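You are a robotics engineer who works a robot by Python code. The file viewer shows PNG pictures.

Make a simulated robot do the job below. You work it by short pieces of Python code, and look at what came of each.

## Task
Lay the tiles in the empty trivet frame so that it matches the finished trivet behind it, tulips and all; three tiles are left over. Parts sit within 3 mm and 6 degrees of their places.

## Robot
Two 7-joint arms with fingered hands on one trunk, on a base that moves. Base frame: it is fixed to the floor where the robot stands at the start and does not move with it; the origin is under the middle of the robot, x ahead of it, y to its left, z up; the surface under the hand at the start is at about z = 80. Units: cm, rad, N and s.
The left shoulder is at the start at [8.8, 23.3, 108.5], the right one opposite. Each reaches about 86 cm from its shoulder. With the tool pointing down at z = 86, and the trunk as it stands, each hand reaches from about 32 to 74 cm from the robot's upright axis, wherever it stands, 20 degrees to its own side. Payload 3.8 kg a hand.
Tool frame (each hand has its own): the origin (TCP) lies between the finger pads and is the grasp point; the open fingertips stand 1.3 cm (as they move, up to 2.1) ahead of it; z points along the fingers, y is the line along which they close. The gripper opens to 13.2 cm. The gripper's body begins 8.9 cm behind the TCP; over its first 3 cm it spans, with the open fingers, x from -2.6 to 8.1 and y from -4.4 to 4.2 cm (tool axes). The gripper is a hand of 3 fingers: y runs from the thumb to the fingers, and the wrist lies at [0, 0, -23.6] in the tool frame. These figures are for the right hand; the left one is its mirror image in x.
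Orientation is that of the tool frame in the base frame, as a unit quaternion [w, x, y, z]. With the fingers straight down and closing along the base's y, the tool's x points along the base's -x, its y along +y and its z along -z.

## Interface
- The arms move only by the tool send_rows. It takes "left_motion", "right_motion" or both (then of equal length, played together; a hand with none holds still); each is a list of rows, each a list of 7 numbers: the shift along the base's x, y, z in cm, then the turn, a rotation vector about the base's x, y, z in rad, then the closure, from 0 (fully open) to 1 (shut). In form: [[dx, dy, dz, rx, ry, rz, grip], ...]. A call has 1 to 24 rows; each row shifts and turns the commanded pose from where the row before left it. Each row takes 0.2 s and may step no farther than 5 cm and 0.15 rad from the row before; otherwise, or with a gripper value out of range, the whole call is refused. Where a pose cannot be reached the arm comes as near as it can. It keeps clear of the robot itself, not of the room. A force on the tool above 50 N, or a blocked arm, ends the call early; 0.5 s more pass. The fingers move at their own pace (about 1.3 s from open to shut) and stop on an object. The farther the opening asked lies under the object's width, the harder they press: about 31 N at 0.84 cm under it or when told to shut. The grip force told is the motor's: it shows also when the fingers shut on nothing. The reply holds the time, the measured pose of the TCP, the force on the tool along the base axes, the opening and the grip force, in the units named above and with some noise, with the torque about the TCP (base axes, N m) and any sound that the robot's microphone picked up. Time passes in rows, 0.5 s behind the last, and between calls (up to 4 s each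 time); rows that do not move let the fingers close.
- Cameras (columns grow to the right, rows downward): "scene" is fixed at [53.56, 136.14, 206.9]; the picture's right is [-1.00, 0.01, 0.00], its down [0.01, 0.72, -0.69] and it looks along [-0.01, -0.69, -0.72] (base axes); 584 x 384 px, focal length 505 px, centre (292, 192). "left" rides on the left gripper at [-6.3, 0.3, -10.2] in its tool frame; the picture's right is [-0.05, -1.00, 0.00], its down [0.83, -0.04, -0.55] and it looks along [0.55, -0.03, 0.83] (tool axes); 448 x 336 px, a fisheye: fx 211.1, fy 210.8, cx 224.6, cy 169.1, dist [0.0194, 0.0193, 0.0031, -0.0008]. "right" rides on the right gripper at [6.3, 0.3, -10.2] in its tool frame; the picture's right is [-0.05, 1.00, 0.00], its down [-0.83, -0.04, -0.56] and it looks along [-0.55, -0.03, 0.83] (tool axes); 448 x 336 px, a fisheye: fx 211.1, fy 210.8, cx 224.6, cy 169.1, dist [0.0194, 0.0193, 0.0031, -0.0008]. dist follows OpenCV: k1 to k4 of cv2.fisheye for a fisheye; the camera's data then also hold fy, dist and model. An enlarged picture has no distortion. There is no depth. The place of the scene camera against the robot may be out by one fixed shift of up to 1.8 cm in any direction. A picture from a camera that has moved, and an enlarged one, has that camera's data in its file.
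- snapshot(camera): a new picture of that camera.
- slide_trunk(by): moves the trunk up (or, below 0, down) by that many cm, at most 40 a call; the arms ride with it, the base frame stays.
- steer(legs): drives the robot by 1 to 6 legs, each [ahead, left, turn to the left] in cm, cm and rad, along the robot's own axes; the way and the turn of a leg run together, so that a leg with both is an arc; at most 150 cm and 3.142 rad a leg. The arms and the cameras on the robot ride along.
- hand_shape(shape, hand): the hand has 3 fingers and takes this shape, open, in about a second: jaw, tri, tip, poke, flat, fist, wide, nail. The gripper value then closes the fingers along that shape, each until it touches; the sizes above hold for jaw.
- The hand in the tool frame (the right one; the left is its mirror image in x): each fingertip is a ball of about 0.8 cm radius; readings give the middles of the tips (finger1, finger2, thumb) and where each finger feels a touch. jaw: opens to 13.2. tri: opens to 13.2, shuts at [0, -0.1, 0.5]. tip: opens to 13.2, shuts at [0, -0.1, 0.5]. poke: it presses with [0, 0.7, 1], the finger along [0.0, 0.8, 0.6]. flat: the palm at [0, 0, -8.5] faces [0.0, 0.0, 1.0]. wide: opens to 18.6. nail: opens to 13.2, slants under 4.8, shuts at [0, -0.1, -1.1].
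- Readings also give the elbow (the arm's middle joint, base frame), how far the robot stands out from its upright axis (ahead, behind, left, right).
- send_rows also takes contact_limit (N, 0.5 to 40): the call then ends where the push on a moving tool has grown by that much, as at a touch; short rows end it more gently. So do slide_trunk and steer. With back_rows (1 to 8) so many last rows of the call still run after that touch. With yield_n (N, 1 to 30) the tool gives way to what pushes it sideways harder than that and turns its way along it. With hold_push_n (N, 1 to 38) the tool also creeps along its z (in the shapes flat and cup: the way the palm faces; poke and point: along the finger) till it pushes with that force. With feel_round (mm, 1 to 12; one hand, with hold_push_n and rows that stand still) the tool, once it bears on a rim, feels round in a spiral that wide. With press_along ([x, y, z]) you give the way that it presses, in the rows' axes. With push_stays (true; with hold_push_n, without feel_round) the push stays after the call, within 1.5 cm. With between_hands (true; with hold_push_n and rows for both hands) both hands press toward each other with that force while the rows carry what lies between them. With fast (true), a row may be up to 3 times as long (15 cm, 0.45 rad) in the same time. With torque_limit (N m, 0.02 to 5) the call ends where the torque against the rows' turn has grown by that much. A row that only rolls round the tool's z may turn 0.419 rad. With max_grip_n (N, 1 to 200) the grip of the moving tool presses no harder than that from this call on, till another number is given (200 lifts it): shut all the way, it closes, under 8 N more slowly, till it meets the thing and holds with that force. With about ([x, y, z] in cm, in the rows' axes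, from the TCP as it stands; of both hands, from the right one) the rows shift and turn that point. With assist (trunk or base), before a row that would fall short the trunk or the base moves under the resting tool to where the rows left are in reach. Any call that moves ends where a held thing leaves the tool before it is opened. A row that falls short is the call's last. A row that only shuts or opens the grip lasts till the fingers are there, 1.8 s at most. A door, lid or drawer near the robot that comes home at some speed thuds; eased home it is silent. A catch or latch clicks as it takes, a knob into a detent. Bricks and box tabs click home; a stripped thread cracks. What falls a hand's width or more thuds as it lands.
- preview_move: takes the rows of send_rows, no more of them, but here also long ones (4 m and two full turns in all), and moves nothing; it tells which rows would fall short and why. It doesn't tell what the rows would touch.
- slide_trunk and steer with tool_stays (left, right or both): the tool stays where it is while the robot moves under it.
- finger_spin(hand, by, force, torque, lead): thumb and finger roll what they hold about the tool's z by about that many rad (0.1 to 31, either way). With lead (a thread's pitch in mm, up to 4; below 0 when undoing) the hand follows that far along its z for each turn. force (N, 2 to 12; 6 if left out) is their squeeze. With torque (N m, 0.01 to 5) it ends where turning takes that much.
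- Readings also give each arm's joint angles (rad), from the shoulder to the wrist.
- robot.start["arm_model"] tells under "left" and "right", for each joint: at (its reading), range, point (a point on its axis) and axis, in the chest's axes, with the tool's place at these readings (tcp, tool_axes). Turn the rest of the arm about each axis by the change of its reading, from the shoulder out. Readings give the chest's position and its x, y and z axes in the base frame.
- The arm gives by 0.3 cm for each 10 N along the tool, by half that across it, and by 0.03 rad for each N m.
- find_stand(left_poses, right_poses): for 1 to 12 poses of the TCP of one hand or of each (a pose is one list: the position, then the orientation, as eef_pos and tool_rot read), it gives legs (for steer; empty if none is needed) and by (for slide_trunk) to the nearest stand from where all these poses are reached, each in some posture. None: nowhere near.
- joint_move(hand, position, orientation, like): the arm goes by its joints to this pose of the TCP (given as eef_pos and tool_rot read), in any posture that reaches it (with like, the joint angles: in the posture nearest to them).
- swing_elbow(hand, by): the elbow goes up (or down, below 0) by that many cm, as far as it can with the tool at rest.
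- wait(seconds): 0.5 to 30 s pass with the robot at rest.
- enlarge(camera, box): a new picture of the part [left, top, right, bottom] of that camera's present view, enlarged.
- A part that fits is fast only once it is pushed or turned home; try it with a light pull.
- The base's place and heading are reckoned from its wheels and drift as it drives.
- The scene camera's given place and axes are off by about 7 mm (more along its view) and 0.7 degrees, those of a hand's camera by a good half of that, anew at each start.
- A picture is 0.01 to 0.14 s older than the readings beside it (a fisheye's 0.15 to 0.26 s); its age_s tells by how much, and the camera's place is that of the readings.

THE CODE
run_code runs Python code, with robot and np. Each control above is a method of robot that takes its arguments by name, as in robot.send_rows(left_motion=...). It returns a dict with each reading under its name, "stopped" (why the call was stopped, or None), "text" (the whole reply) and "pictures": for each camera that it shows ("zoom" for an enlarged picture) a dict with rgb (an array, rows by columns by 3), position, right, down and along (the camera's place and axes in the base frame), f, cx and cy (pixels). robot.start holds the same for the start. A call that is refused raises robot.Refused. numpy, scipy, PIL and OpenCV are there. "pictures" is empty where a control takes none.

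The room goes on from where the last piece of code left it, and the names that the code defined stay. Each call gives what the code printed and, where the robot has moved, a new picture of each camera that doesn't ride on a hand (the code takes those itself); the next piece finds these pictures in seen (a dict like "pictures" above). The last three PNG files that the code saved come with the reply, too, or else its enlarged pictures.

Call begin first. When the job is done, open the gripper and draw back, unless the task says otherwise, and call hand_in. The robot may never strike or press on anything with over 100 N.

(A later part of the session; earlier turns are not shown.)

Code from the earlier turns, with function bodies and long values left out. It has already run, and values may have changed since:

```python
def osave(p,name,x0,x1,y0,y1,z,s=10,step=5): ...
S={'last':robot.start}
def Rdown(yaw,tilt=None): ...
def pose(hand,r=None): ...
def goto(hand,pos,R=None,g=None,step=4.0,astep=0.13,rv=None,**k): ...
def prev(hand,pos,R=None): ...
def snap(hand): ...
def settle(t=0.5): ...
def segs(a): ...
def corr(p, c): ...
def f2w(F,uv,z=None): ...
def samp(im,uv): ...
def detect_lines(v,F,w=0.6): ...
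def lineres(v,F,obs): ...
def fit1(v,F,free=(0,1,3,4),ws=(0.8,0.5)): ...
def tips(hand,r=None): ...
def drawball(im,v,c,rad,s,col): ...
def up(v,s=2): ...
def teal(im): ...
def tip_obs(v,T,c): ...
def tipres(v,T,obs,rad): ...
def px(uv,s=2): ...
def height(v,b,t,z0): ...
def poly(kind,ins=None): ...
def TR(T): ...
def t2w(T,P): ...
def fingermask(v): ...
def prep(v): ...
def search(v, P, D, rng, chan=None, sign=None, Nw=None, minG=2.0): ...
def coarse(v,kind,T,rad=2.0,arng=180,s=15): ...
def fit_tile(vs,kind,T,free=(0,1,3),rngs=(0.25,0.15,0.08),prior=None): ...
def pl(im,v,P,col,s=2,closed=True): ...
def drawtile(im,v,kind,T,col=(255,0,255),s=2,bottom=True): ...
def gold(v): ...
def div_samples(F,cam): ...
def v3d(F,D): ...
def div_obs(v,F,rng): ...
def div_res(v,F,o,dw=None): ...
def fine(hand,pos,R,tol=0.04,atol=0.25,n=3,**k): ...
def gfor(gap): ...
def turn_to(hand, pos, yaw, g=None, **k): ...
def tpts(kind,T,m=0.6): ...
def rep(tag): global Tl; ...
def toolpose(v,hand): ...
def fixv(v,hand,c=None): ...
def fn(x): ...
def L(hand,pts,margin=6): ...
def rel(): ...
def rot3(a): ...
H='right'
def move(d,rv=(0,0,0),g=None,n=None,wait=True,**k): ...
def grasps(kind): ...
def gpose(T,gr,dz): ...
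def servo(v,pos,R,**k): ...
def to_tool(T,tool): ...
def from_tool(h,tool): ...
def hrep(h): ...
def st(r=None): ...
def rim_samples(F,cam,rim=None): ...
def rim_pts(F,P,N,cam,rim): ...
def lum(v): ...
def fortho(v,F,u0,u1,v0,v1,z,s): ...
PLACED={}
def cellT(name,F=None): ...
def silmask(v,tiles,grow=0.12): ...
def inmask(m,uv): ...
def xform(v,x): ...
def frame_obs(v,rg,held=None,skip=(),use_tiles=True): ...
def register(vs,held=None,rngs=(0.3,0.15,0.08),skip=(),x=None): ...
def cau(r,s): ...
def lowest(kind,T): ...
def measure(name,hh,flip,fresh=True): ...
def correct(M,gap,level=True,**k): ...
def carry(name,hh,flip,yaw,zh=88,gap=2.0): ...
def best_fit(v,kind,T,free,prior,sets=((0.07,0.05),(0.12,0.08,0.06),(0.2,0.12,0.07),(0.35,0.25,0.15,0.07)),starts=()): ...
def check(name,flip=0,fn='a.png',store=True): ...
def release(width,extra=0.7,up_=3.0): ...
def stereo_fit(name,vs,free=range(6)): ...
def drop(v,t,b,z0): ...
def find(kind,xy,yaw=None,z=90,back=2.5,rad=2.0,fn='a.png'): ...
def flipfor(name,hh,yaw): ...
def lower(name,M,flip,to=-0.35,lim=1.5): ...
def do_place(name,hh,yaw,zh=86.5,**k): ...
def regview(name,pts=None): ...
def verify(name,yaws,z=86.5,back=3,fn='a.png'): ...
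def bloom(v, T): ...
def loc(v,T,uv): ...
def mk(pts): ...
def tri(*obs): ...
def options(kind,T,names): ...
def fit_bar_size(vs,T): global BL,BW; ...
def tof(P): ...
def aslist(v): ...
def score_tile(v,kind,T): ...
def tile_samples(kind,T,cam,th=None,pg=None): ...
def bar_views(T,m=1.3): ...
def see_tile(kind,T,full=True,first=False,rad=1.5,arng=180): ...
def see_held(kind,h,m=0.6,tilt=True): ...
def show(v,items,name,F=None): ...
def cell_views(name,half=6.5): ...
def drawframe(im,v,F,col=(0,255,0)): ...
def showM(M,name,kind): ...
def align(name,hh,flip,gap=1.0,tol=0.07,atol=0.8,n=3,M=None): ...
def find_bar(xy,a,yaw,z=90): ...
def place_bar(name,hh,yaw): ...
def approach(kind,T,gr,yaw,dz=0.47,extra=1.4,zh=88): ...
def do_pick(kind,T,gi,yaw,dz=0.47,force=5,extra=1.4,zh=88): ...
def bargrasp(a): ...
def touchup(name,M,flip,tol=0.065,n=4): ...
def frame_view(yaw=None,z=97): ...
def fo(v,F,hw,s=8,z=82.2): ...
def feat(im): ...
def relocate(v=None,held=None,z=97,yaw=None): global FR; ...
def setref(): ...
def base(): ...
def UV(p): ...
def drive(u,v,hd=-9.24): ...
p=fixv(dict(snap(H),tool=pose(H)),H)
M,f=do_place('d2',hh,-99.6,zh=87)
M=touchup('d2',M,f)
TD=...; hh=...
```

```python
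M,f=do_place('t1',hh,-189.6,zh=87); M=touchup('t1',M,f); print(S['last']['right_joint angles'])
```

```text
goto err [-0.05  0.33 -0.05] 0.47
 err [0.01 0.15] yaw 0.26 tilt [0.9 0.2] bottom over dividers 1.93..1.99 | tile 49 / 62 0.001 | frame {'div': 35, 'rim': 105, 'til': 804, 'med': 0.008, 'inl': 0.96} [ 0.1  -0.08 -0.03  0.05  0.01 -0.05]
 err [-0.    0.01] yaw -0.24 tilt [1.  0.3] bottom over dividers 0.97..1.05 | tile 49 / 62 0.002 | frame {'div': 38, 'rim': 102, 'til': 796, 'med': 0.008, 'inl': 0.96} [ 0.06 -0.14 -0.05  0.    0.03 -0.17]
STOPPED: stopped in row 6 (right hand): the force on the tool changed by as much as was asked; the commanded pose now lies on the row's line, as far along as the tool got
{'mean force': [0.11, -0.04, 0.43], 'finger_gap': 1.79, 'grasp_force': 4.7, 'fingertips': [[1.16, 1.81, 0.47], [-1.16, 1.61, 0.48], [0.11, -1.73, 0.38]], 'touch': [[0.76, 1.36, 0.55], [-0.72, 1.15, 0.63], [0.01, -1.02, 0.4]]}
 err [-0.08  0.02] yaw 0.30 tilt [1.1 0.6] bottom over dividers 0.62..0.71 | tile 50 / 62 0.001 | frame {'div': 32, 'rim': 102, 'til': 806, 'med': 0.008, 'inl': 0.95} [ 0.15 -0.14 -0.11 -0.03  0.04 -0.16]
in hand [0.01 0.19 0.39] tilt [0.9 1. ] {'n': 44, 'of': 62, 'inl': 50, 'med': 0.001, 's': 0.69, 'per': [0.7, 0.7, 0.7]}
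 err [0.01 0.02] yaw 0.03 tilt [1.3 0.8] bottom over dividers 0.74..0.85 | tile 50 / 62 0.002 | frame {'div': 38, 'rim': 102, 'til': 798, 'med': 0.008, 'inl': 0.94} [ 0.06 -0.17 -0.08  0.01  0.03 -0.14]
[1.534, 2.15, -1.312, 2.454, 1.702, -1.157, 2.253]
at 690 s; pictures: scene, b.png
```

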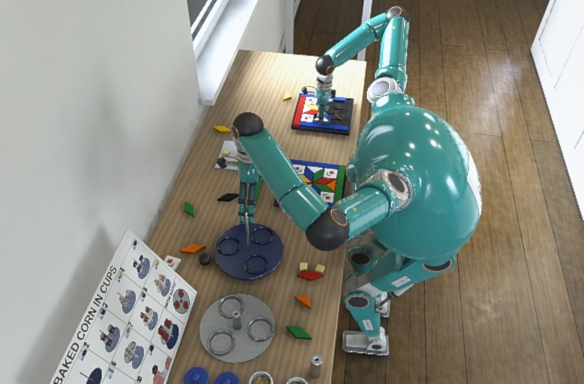

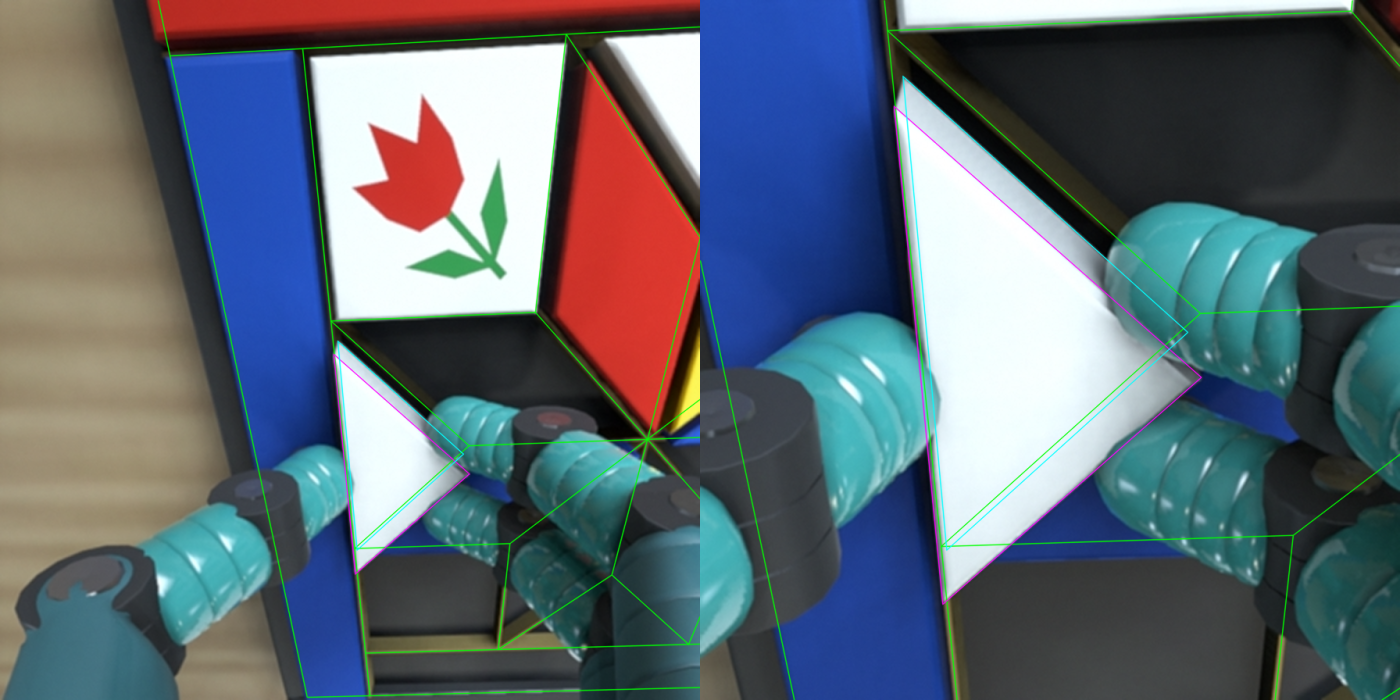

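```python
release(2.1,0.6); vs=verify('t1',[-189,-100],back=2,fn='c.png')
if 't1' in PLACED:
    TD=find('di',[78.3,-17.2],-20,z=91,back=4,fn='b.png'); options('di',TD,['d1']); print(UV(TD))
```

```text
{'mean force': [0.11, -0.08, 0.06], 'finger_gap': 2.55, 'grasp_force': 0.1, 'fingertips': [[1.18, 2.2, 0.47], [-1.12, 2.1, 0.5], [0.0, -2.19, 0.41]]}
t1 off [ 0.06 -0.04 -0.35] dz -0.04 med 0.003 n 102 | free: dz -0.04 tilt [ 0.2 -0.4] med 0.003
[ 78.93 -17.57  81.17 161.49   0.     0.  ] {'n': 70, 'of': 70, 'inl': 62, 'med': 0.007, 's': 0.66, 'per': [0.0, 1.0, 1.0, 1.0]}
grasp yaws [np.float64(-176.0), np.float64(4.0), np.float64(139.0), np.float64(-41.0)]
0 pick -176 {'d1': [80, -100]}
1 pick 4 {'d1': [-100, 80]}
2 pick 139 {'d1': [35, -145]}
3 pick -41 {'d1': [-145, 35]}
[80.73053537 -4.66786232]
at 703 s; pictures: scene, c.png, b.png
```

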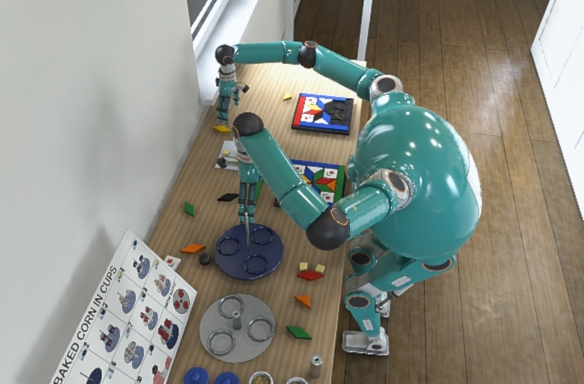

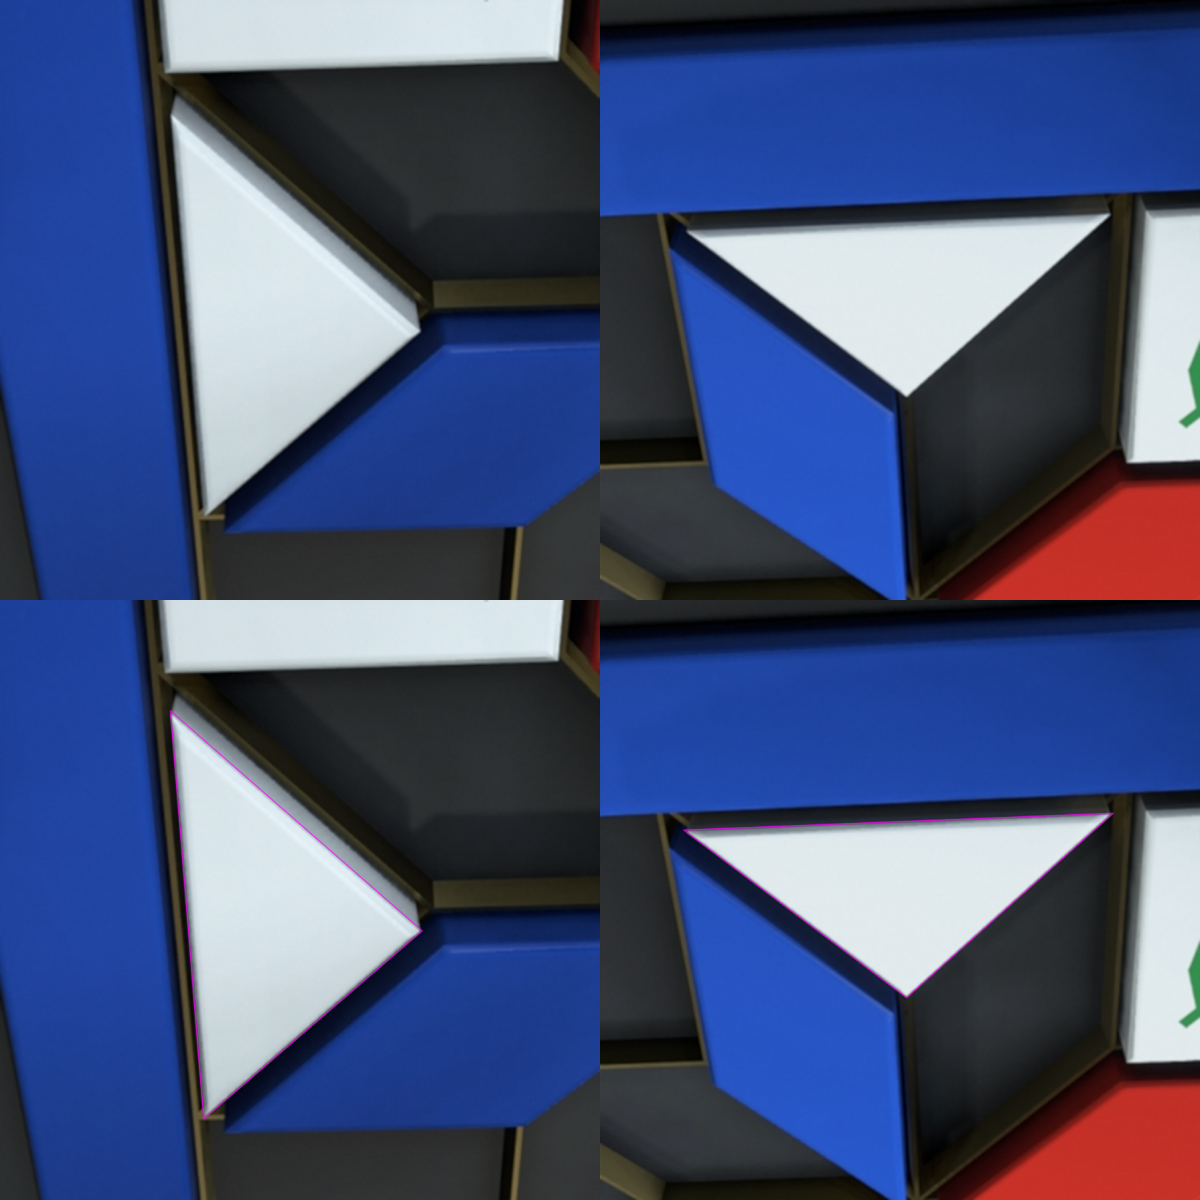

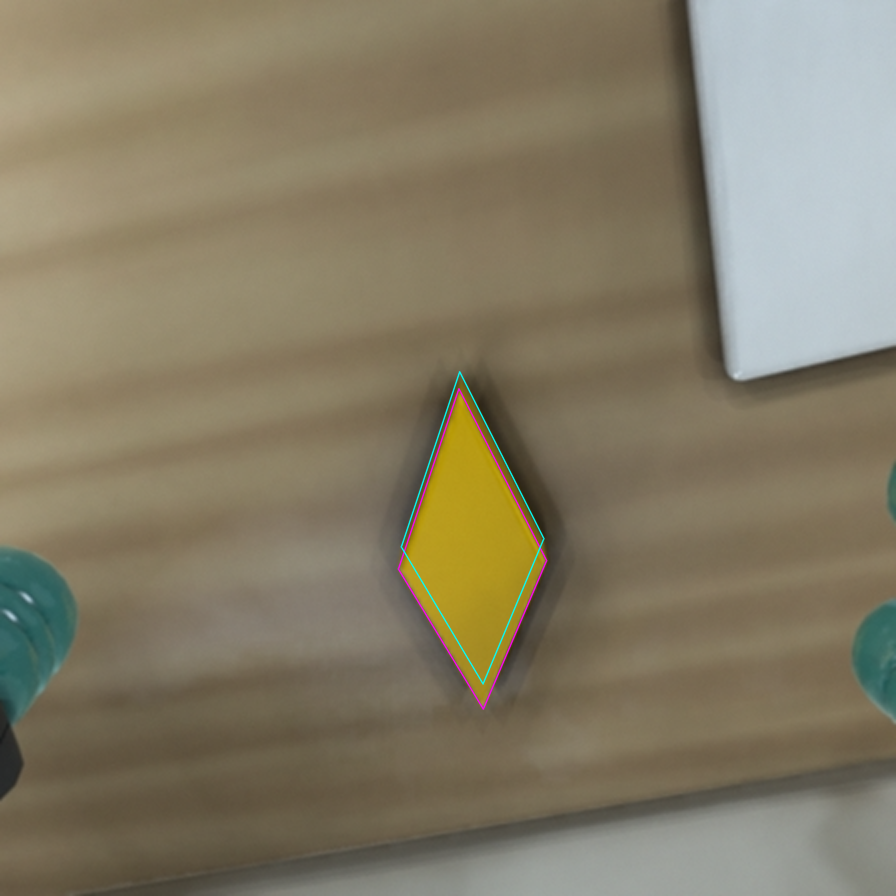

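```python
t=prev(H,np.r_[TD[:2],81.6],Rdown(4)).split('\n')[0]; print(t)
if t.startswith('every'):
    hh=do_pick('di',TD,1,4,zh=89)
    goto(H,[70,-17,87],step=2)
    M,f=do_place('d1',hh,-99.6,zh=87); M=touchup('d1',M,f); print(S['last']['right_joint angles'])
```

```text
every row is in reach
hover [ 78.93 -17.62  81.14 161.41   0.     0.  ] {'n': 70, 'of': 70, 'inl': 76, 'med': 0.003, 's': 0.9, 'per': [0.8, 1.0, 1.0, 1.0]}
down [ 78.88 -17.6   81.18 161.35   0.     0.  ] 0.9 err [ 0.07 -0.01  0.03] 0.32 tcp z 81.62
in hand [-0.45 -0.06  0.44] tilt [-0.1  0.1] tcp z 81.62
{'mean force': [0.61, 0.15, 0.48], 'finger_gap': 2.77, 'grasp_force': 5.2, 'fingertips': [[1.27, 2.29, 0.54], [-1.15, 2.31, 0.54], [-0.03, -2.07, 0.46]], 'touch': [[1.21, 1.57, 0.46], [-1.04, 1.59, 0.47], [-0.01, -1.42, 0.35]]}
lifted in hand [-0.42  0.1   0.45] tilt [0.5 0.1] {'n': 62, 'of': 70, 'inl': 66, 'med': 0.002, 's': 0.78, 'per': [1.0, 0.9, 0.9, 0.4]}
goto err [ 0.09  0.3  -0.21] 0.38
 err [ 0.04 -0.06] yaw 0.76 tilt [3.3 3.7] bottom over dividers 1.95..2.23 | tile 62 / 70 0.004 | frame {'div': 59, 'rim': 57, 'til': 749, 'med': 0.007, 'inl': 0.92} [ 0.07 -0.04 -0.06 -0.21 -0.11 -0.09]
 err [0.04 0.11] yaw -1.11 tilt [ 1.2 -0.8] bottom over dividers 0.79..1.00 | tile 66 / 70 0.004 | frame {'div': 59, 'rim': 24, 'til': 877, 'med': 0.01, 'inl': 0.86} [ 0.1  -0.09 -0.02 -0.27 -0.09 -0.12]
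 err [-0.07 -0.07] yaw 0.42 tilt [ 0.6 -0.4] bottom over dividers 1.21..1.30 | tile 68 / 70 0.003 | frame {'div': 57, 'rim': 28, 'til': 851, 'med': 0.008, 'inl': 0.9} [ 0.08 -0.11 -0.15 -0.28 -0.06 -0.14]
 err [ 0.07 -0.01] yaw 0.03 tilt [ 0.5 -0.8] bottom over dividers 0.94..1.06 | tile 66 / 70 0.006 | frame {'div': 59, 'rim': 25, 'til': 878, 'med': 0.009, 'inl': 0.89} [ 0.16 -0.04 -0.06 -0.3  -0.1  -0.1 ]
STOPPED: stopped in row 3 (right hand): the force on the tool changed by as much as was asked; the commanded pose now lies on the row's line, as far along as the tool got
{'mean force': [-0.01, -0.13, 0.61], 'finger_gap': 2.68, 'grasp_force': 4.4, 'fingertips': [[1.16, 2.2, 0.49], [-1.17, 2.22, 0.55], [-0.03, -2.07, 0.46]], 'touch': [[1.05, 1.66, 0.44], [-0.98, 1.67, 0.44], [0.04, -1.63, 0.53]]}
 err [-0.09 -0.01] yaw 0.68 tilt [0.5 0.1] bottom over dividers 0.92..0.97 | tile 63 / 70 0.004 | frame {'div': 58, 'rim': 27, 'til': 852, 'med': 0.01, 'inl': 0.86} [ 0.02  0.01 -0.15 -0.29 -0.05 -0.11]
in hand [-0.42  0.08  0.3 ] tilt [-3.2  4.4] {'n': 61, 'of': 70, 'inl': 63, 'med': 0.004, 's': 0.71, 'per': [0.9, 0.8, 0.9, 0.4]}
 err [0.04 0.06] yaw -0.44 tilt [0.4 0.3] bottom over dividers 0.94..0.97 | tile 64 / 70 0.005 | frame {'div': 57, 'rim': 31, 'til': 842, 'med': 0.011, 'inl': 0.84} [ 0.12 -0.02 -0.15 -0.31 -0.01 -0.06]
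 err [-0.04 -0.05] yaw 0.19 tilt [0.6 0.2] bottom over dividers 1.31..1.37 | tile 65 / 70 0.003 | frame {'div': 60, 'rim': 21, 'til': 864, 'med': 0.009, 'inl': 0.89} [ 0.1  -0.08 -0.06 -0.25 -0.07 -0.13]
 err [-0.06 -0.12] yaw 0.40 tilt [0.9 0.5] bottom over dividers 1.17..1.24 | tile 64 / 70 0.004 | frame {'div': 60, 'rim': 20, 'til': 882, 'med': 0.009, 'inl': 0.89} [ 0.05 -0.07 -0.   -0.27 -0.09 -0.13]
 err [0.06 0.06] yaw -0.42 tilt [0.7 0.3] bottom over dividers 1.07..1.14 | tile 63 / 70 0.003 | frame {'div': 57, 'rim': 26, 'til': 847, 'med': 0.01, 'inl': 0.84} [ 0.13 -0.04 -0.06 -0.28 -0.06 -0.11]
[1.463, 2.196, -1.264, 2.426, 1.655, -1.1, 0.646]
at 728 s; pictures: scene, a.png, b.png
```

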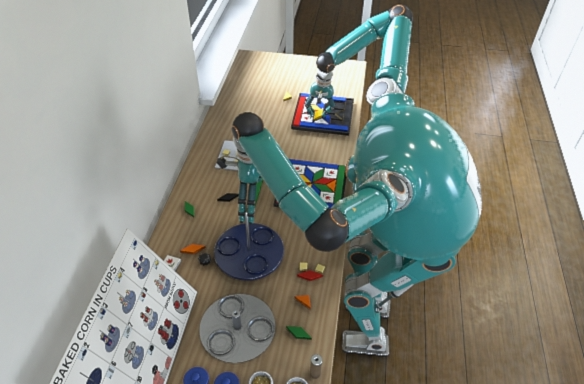

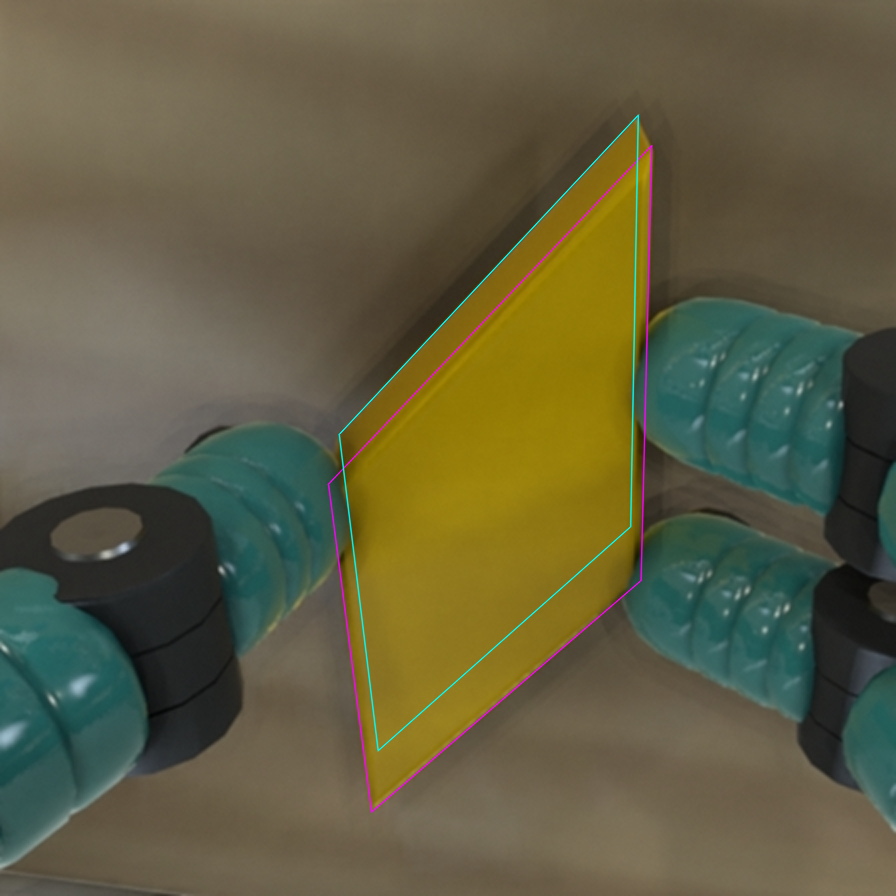

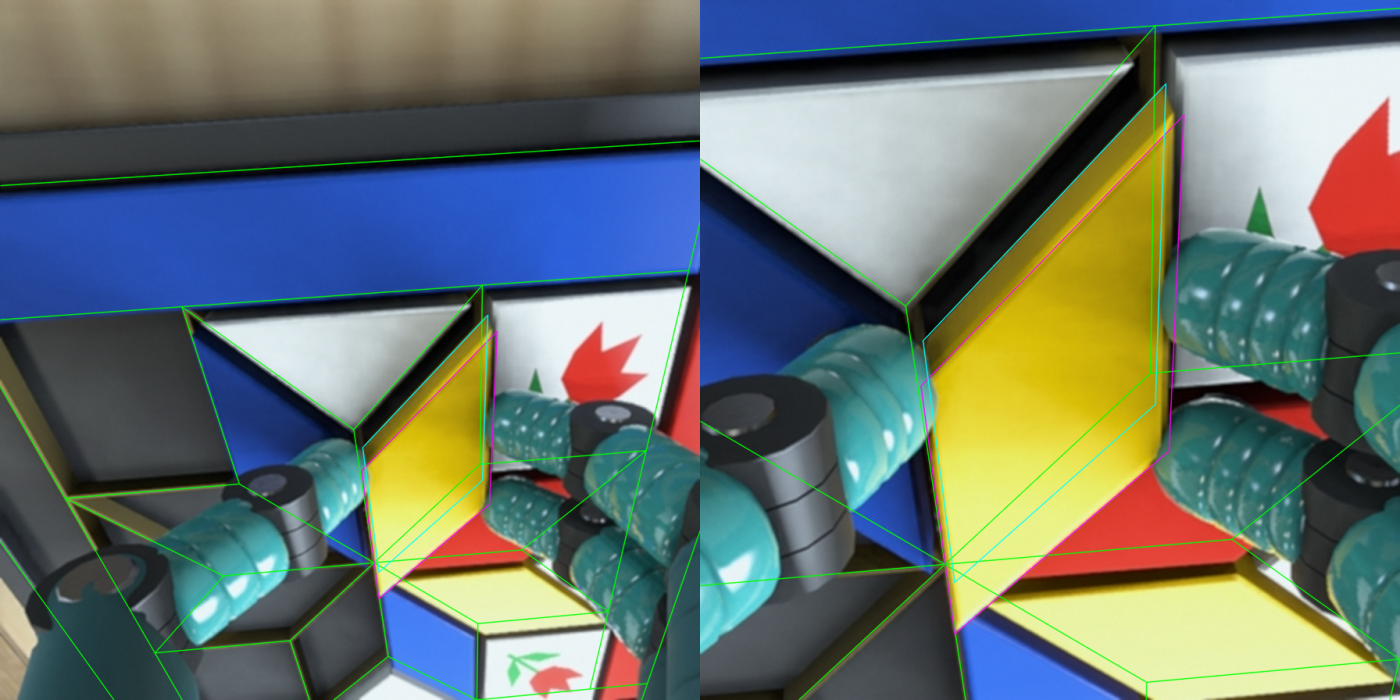

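```python
def best_fit(v,kind,T,free,prior,sets=((0.07,0.05),(0.12,0.08,0.06),(0.2,0.12,0.07),(0.35,0.25,0.15,0.07)),starts=(),margin=0.02):
    best=None
    for T0 in [T]+list(starts):
        for k,rg in enumerate(sets):
            try: T1,inf=fit_tile(v,kind,T0,free=free,rngs=rg,prior=prior)
            except ValueError: continue
            s,per=score_tile(v,kind,T1); inf['s']=round(s,2); inf['per']=per
            if best is None or s>best[0]+margin: best=(s,T1,inf)
    return best[1],best[2]
def see_held(kind,h,m=0.6,tilt=True):
    T=from_tool(h,pose(H))
    if kind=='bar': vs=bar_views(T); v=dict(vs[1]); v['all']=vs
    else: v=vs=L(H,tpts(kind,T,m))
    T=from_tool(h,v['tool']); wide=S.get('wide')
    st_=[from_tool((h[0]+[0,dy,0],h[1]),v['tool']) for dy in((-0.12,0.12) if wide else (-0.05,0.05))]
    if wide or kind=='bar': T,inf=best_fit(vs,kind,T,range(6),[0,0,0.2,0,0.02,0.02],starts=st_,margin=0.02 if wide else 0.05)
    else: T,inf=best_fit(vs,kind,T,range(6),[0,0,0.4,0,0.04,0.04],sets=((0.06,0.05),(0.1,0.06)),starts=st_,margin=0.08)
    return T,inf,v,to_tool(T,v['tool'])
move([0,0,1.5],n=3)
f=flipfor('d1',hh,-99.6); carry('d1',hh,f,-99.6,zh=86)
M=align('d1',hh,f); print(hrep(M['h']),M['inf']); showM(M,'a.png','di')
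```

```text
err [0.05 0.05] yaw 0.52 tilt [3.2 4. ] bottom over dividers 1.90..2.20 | tile 65 / 70 0.005 | frame {'div': 57, 'rim': 54, 'til': 749, 'med': 0.007, 'inl': 0.92} [ 0.06 -0.04  0.01 -0.29 -0.08 -0.16]
 err [-0.1  -0.15] yaw 0.36 tilt [0.1 0. ] bottom over dividers 1.08..1.09 | tile 65 / 70 0.004 | frame {'div': 60, 'rim': 27, 'til': 877, 'med': 0.008, 'inl': 0.91} [ 0.06 -0.05 -0.08 -0.26 -0.05 -0.13]
 err [0.06 0.06] yaw -0.34 tilt [ 0.4 -0. ] bottom over dividers 1.30..1.35 | tile 59 / 70 0.004 | frame {'div': 58, 'rim': 26, 'til': 848, 'med': 0.008, 'inl': 0.89} [ 0.12 -0.01 -0.12 -0.26 -0.08 -0.15]
 err [0.1  0.06] yaw -0.79 tilt [ 0.4 -0.3] bottom over dividers 0.86..0.93 | tile 66 / 70 0.007 | frame {'div': 58, 'rim': 25, 'til': 864, 'med': 0.01, 'inl': 0.85} [ 0.05  0.   -0.11 -0.26 -0.06 -0.18]
in hand [-0.52  0.04  0.41] tilt [-3.2  4.3] {'n': 61, 'of': 70, 'inl': 66, 'med': 0.007, 's': 0.66, 'per': [0.9, 0.8, 1.0, 0.6]}
at 735 s; pictures: scene, a.png
```

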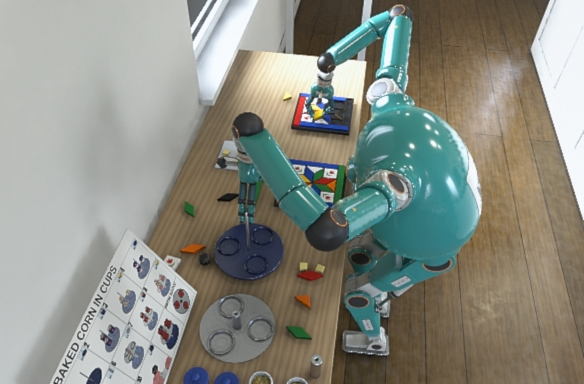

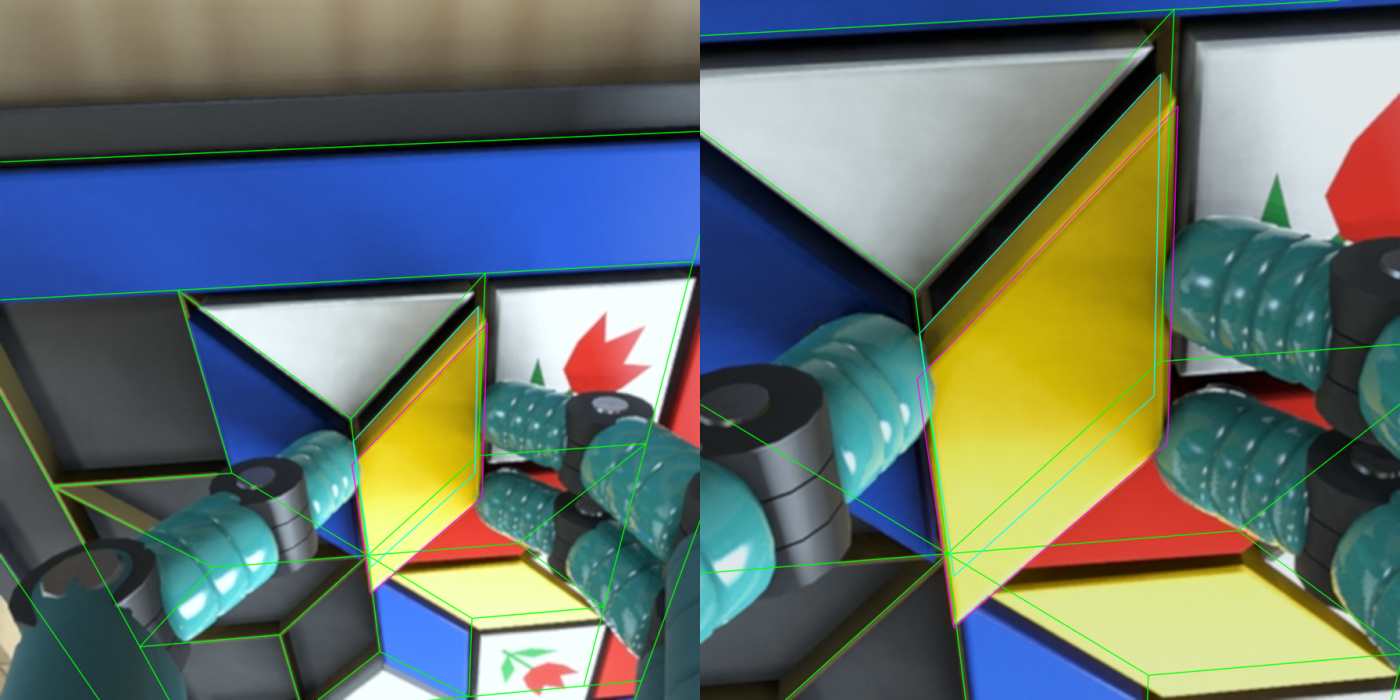

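```python
move([0,0,1.5],n=3)
goto(H,[47,-9,85.5],Rdown(-99.6),step=2); settle(.6)
S['wide']=True
T,inf,v,h1=see_held('di',hh); print(hrep(h1),inf); show(v,[('di',T)],'a.png')
T,inf,v,h2=see_held('di',M['h']); print(hrep(h2),inf); show(v,[('di',T)],'b.png')
S['wide']=False; print(st())
```

```text
in hand [-0.47  0.03  0.51] tilt [ 0.5 -0.3] {'n': 63, 'of': 70, 'inl': 69, 'med': 0.002, 's': 0.79, 'per': [1.0, 0.6, 1.0, 0.7]}
in hand [-0.56  0.04  0.49] tilt [-3.1  3.6] {'n': 64, 'of': 70, 'inl': 66, 'med': 0.006, 's': 0.71, 'per': [0.9, 0.6, 1.0, 0.7]}
{'mean force': [0.17, -0.36, -0.05], 'finger_gap': 2.68, 'grasp_force': 5.4, 'fingertips': [[1.16, 2.2, 0.49], [-1.17, 2.22, 0.55], [-0.03, -2.07, 0.46]], 'touch': [[1.06, 1.62, 0.48], [-0.97, 1.62, 0.54], [0.03, -1.41, 0.43]]}
at 739 s; pictures: scene, a.png, b.png
```

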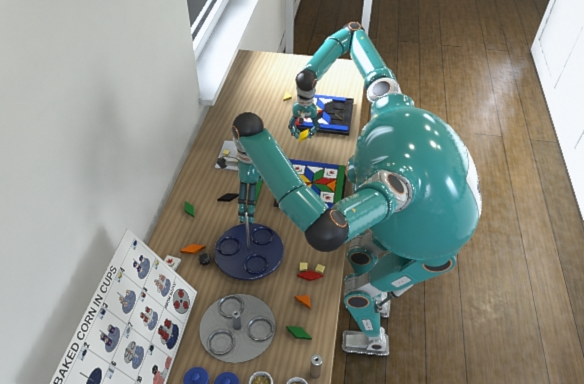

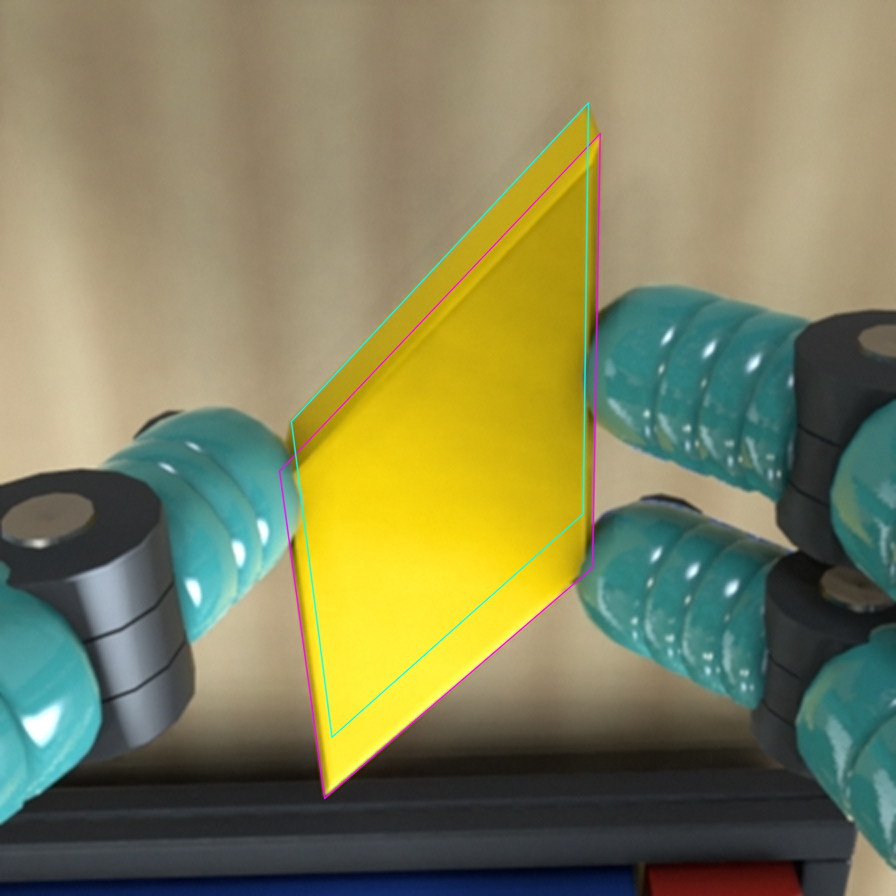

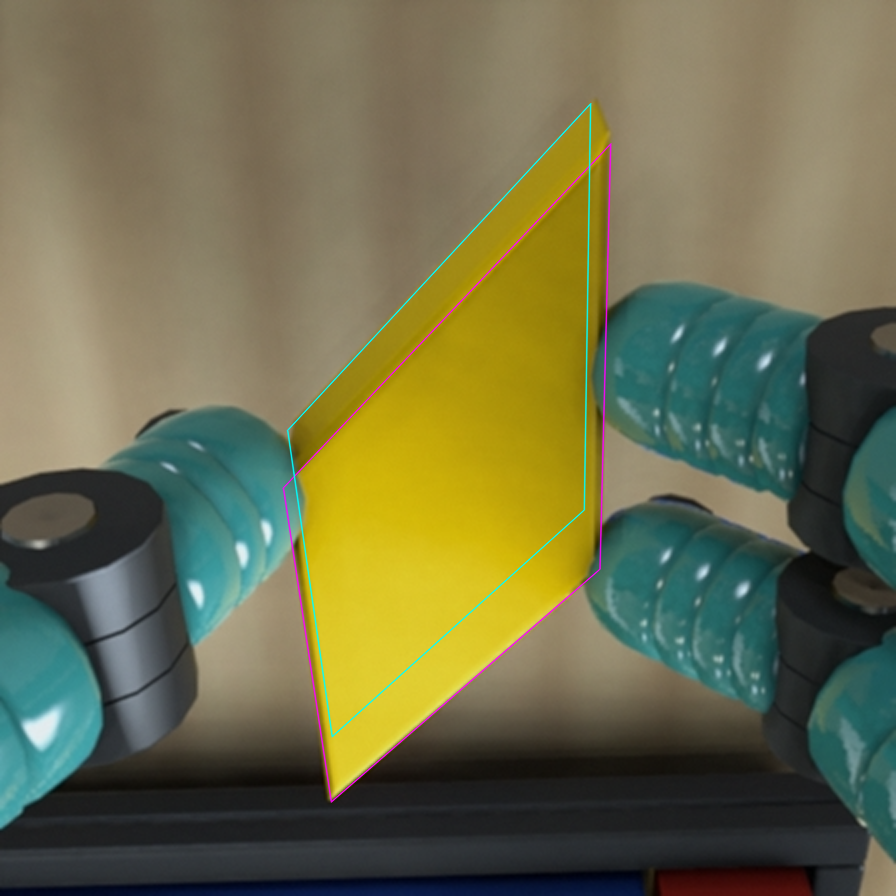

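```python
_ts2=tile_samples
def tile_samples(kind,T,cam,th=None,pg=None):
    P,D,W,N=_ts2(kind,T,cam,th,pg)
    if S.get('sil'):
        k=np.abs(P[:,2]+0.042)>1e-6; return P[k],D[k],W[k],N[k]
    return P,D,W,N
def see_held(kind,h,m=0.6,tilt=True):
    T=from_tool(h,pose(H))
    if kind=='bar': vs=bar_views(T); v=dict(vs[1]); v['all']=vs
    else: v=vs=L(H,tpts(kind,T,m))
    T=from_tool(h,v['tool']); wide=S.get('wide')
    st_=[from_tool((h[0]+[0,dy,0],h[1]),v['tool']) for dy in((-0.12,0.12) if wide else (-0.05,0.05))]
    S['sil']=True
    try:
        if kind=='bar': T,inf=best_fit(vs,kind,T,range(6),[0,0,0.2,0,0.02,0.02],starts=st_,margin=0.02 if wide else 0.05)
        elif wide: T,inf=best_fit(vs,kind,T,(0,1,2,3),[0,0,0.2,0,0,0],starts=st_)
        else: T,inf=best_fit(vs,kind,T,(0,1,2,3),[0,0,0.4,0,0,0],sets=((0.06,0.05),(0.1,0.06)),starts=st_,margin=0.08)
    finally: S['sil']=False
    return T,inf,v,to_tool(T,v['tool'])
S['wide']=True; T,inf,v,hh=see_held('di',h1); S['wide']=False; print(hrep(hh),inf)
M,f=do_place('d1',hh,-99.6,zh=86); M=touchup('d1',M,f); showM(M,'b.png','di')
```

```text
in hand [-0.47  0.03  0.51] tilt [ 0.5 -0.3] {'n': 49, 'of': 56, 'inl': 53, 'med': 0.002, 's': 0.78, 'per': [1.0, 0.6, 1.0, 0.7]}
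 err [-0.12 -0.02] yaw 0.13 tilt [-0.8  0. ] bottom over dividers 1.99..2.08 | tile 55 / 56 0.003 | frame {'div': 61, 'rim': 51, 'til': 773, 'med': 0.007, 'inl': 0.91} [ 0.08 -0.06 -0.01 -0.26 -0.05 -0.15]
 err [-0.08 -0.08] yaw 0.13 tilt [-0.8 -0.4] bottom over dividers 0.90..0.96 | tile 55 / 56 0.003 | frame {'div': 61, 'rim': 47, 'til': 813, 'med': 0.008, 'inl': 0.92} [ 0.07 -0.   -0.13 -0.29 -0.05 -0.13]
 err [0.02 0.08] yaw 0.15 tilt [-0.8 -0.4] bottom over dividers 1.27..1.33 | tile 54 / 56 0.002 | frame {'div': 59, 'rim': 54, 'til': 796, 'med': 0.008, 'inl': 0.92} [ 0.17 -0.06 -0.02 -0.31 -0.07 -0.12]
 err [ 0.03 -0.03] yaw 0.11 tilt [-0.8 -0.4] bottom over dividers 0.97..1.03 | tile 54 / 56 0.003 | frame {'div': 60, 'rim': 50, 'til': 815, 'med': 0.008, 'inl': 0.92} [ 0.12 -0.1  -0.08 -0.36 -0.05 -0.08]
STOPPED: stopped in row 5 (right hand): the force on the tool changed by as much as was asked; the commanded pose now lies on the row's line, as far along as the tool got
{'mean force': [-0.35, -0.17, -0.17], 'finger_gap': 2.68, 'grasp_force': 5.3, 'fingertips': [[1.16, 2.2, 0.49], [-1.17, 2.22, 0.55], [-0.03, -2.07, 0.46]], 'touch': [[1.11, 1.59, 0.5], [-1.06, 1.68, 0.5], [0.01, -1.53, 0.54]]}
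 err [ 0.02 -0.02] yaw 0.10 tilt [-0.9 -0.5] bottom over dividers 0.56..0.63 | tile 55 / 56 0.002 | frame {'div': 59, 'rim': 52, 'til': 787, 'med': 0.008, 'inl': 0.92} [ 0.06 -0.01 -0.16 -0.32 -0.14 -0.09]
in hand [-0.43  0.04  0.46] tilt [ 0.5 -0.3] {'n': 49, 'of': 56, 'inl': 55, 'med': 0.002, 's': 0.81, 'per': [1.0, 0.8, 0.9, 0.6]}
at 748 s; pictures: scene, b.png
```

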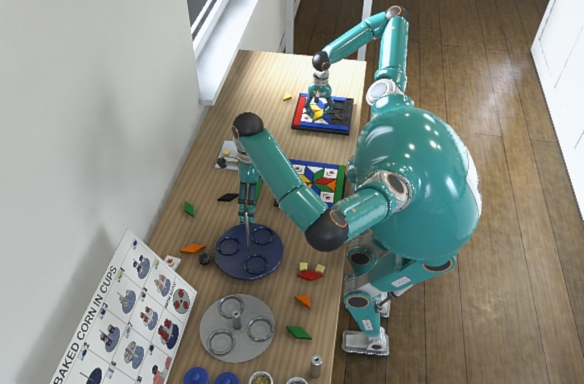

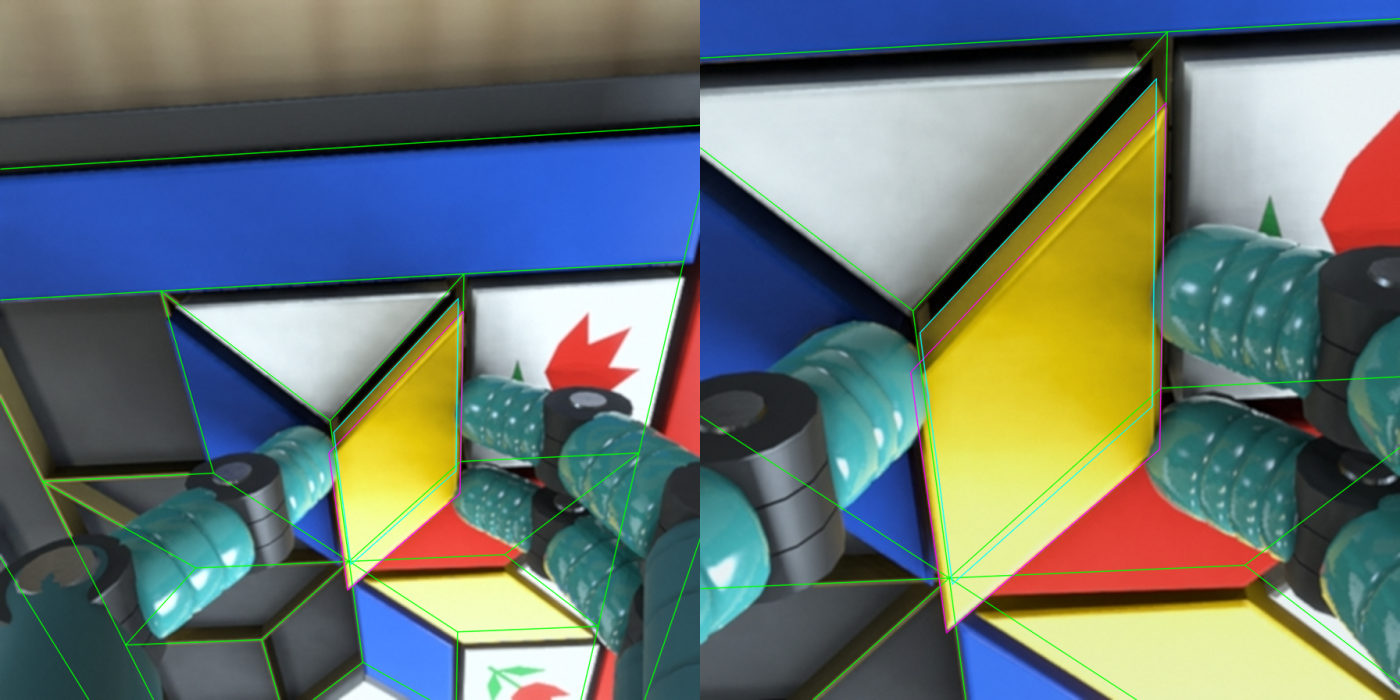

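```python
release(3.09,0.6); vs=verify('d1',[-100,-9],back=1,fn='a.png')
if 'd1' in PLACED:
    goto(H,pose(H)[0]+[0,0,4]); turn_to(H,[60,5,91],-100)
    TB=find_bar([65,17],-100,-100,z=90); print(UV(TB),S['last']['right_joint angles'])
```

```text
{'mean force': [-0.1, -0.04, 0.25], 'finger_gap': 3.56, 'grasp_force': 0.1, 'fingertips': [[1.18, 2.61, 0.5], [-1.25, 2.56, 0.44], [-0.01, -2.7, 0.38]]}
d1 off [0.07 0.09 0.47] dz -0.01 med 0.004 n 118 | free: dz -0.00 tilt [ 0.6 -0.2] med 0.003
[ 64.46  17.11  81.17 -99.9    0.     0.  ] {'n': 74, 'of': 74, 'inl': 66, 'med': 0.011, 's': 0.65, 'per': [0.9, 0.0, 1.0, 1.0]}
[60.87600518 27.23911599] [2.035, 0.55, -1.194, 1.517, 1.604, -1.682, 1.412]
at 763 s; pictures: scene, a.png, c.png
```

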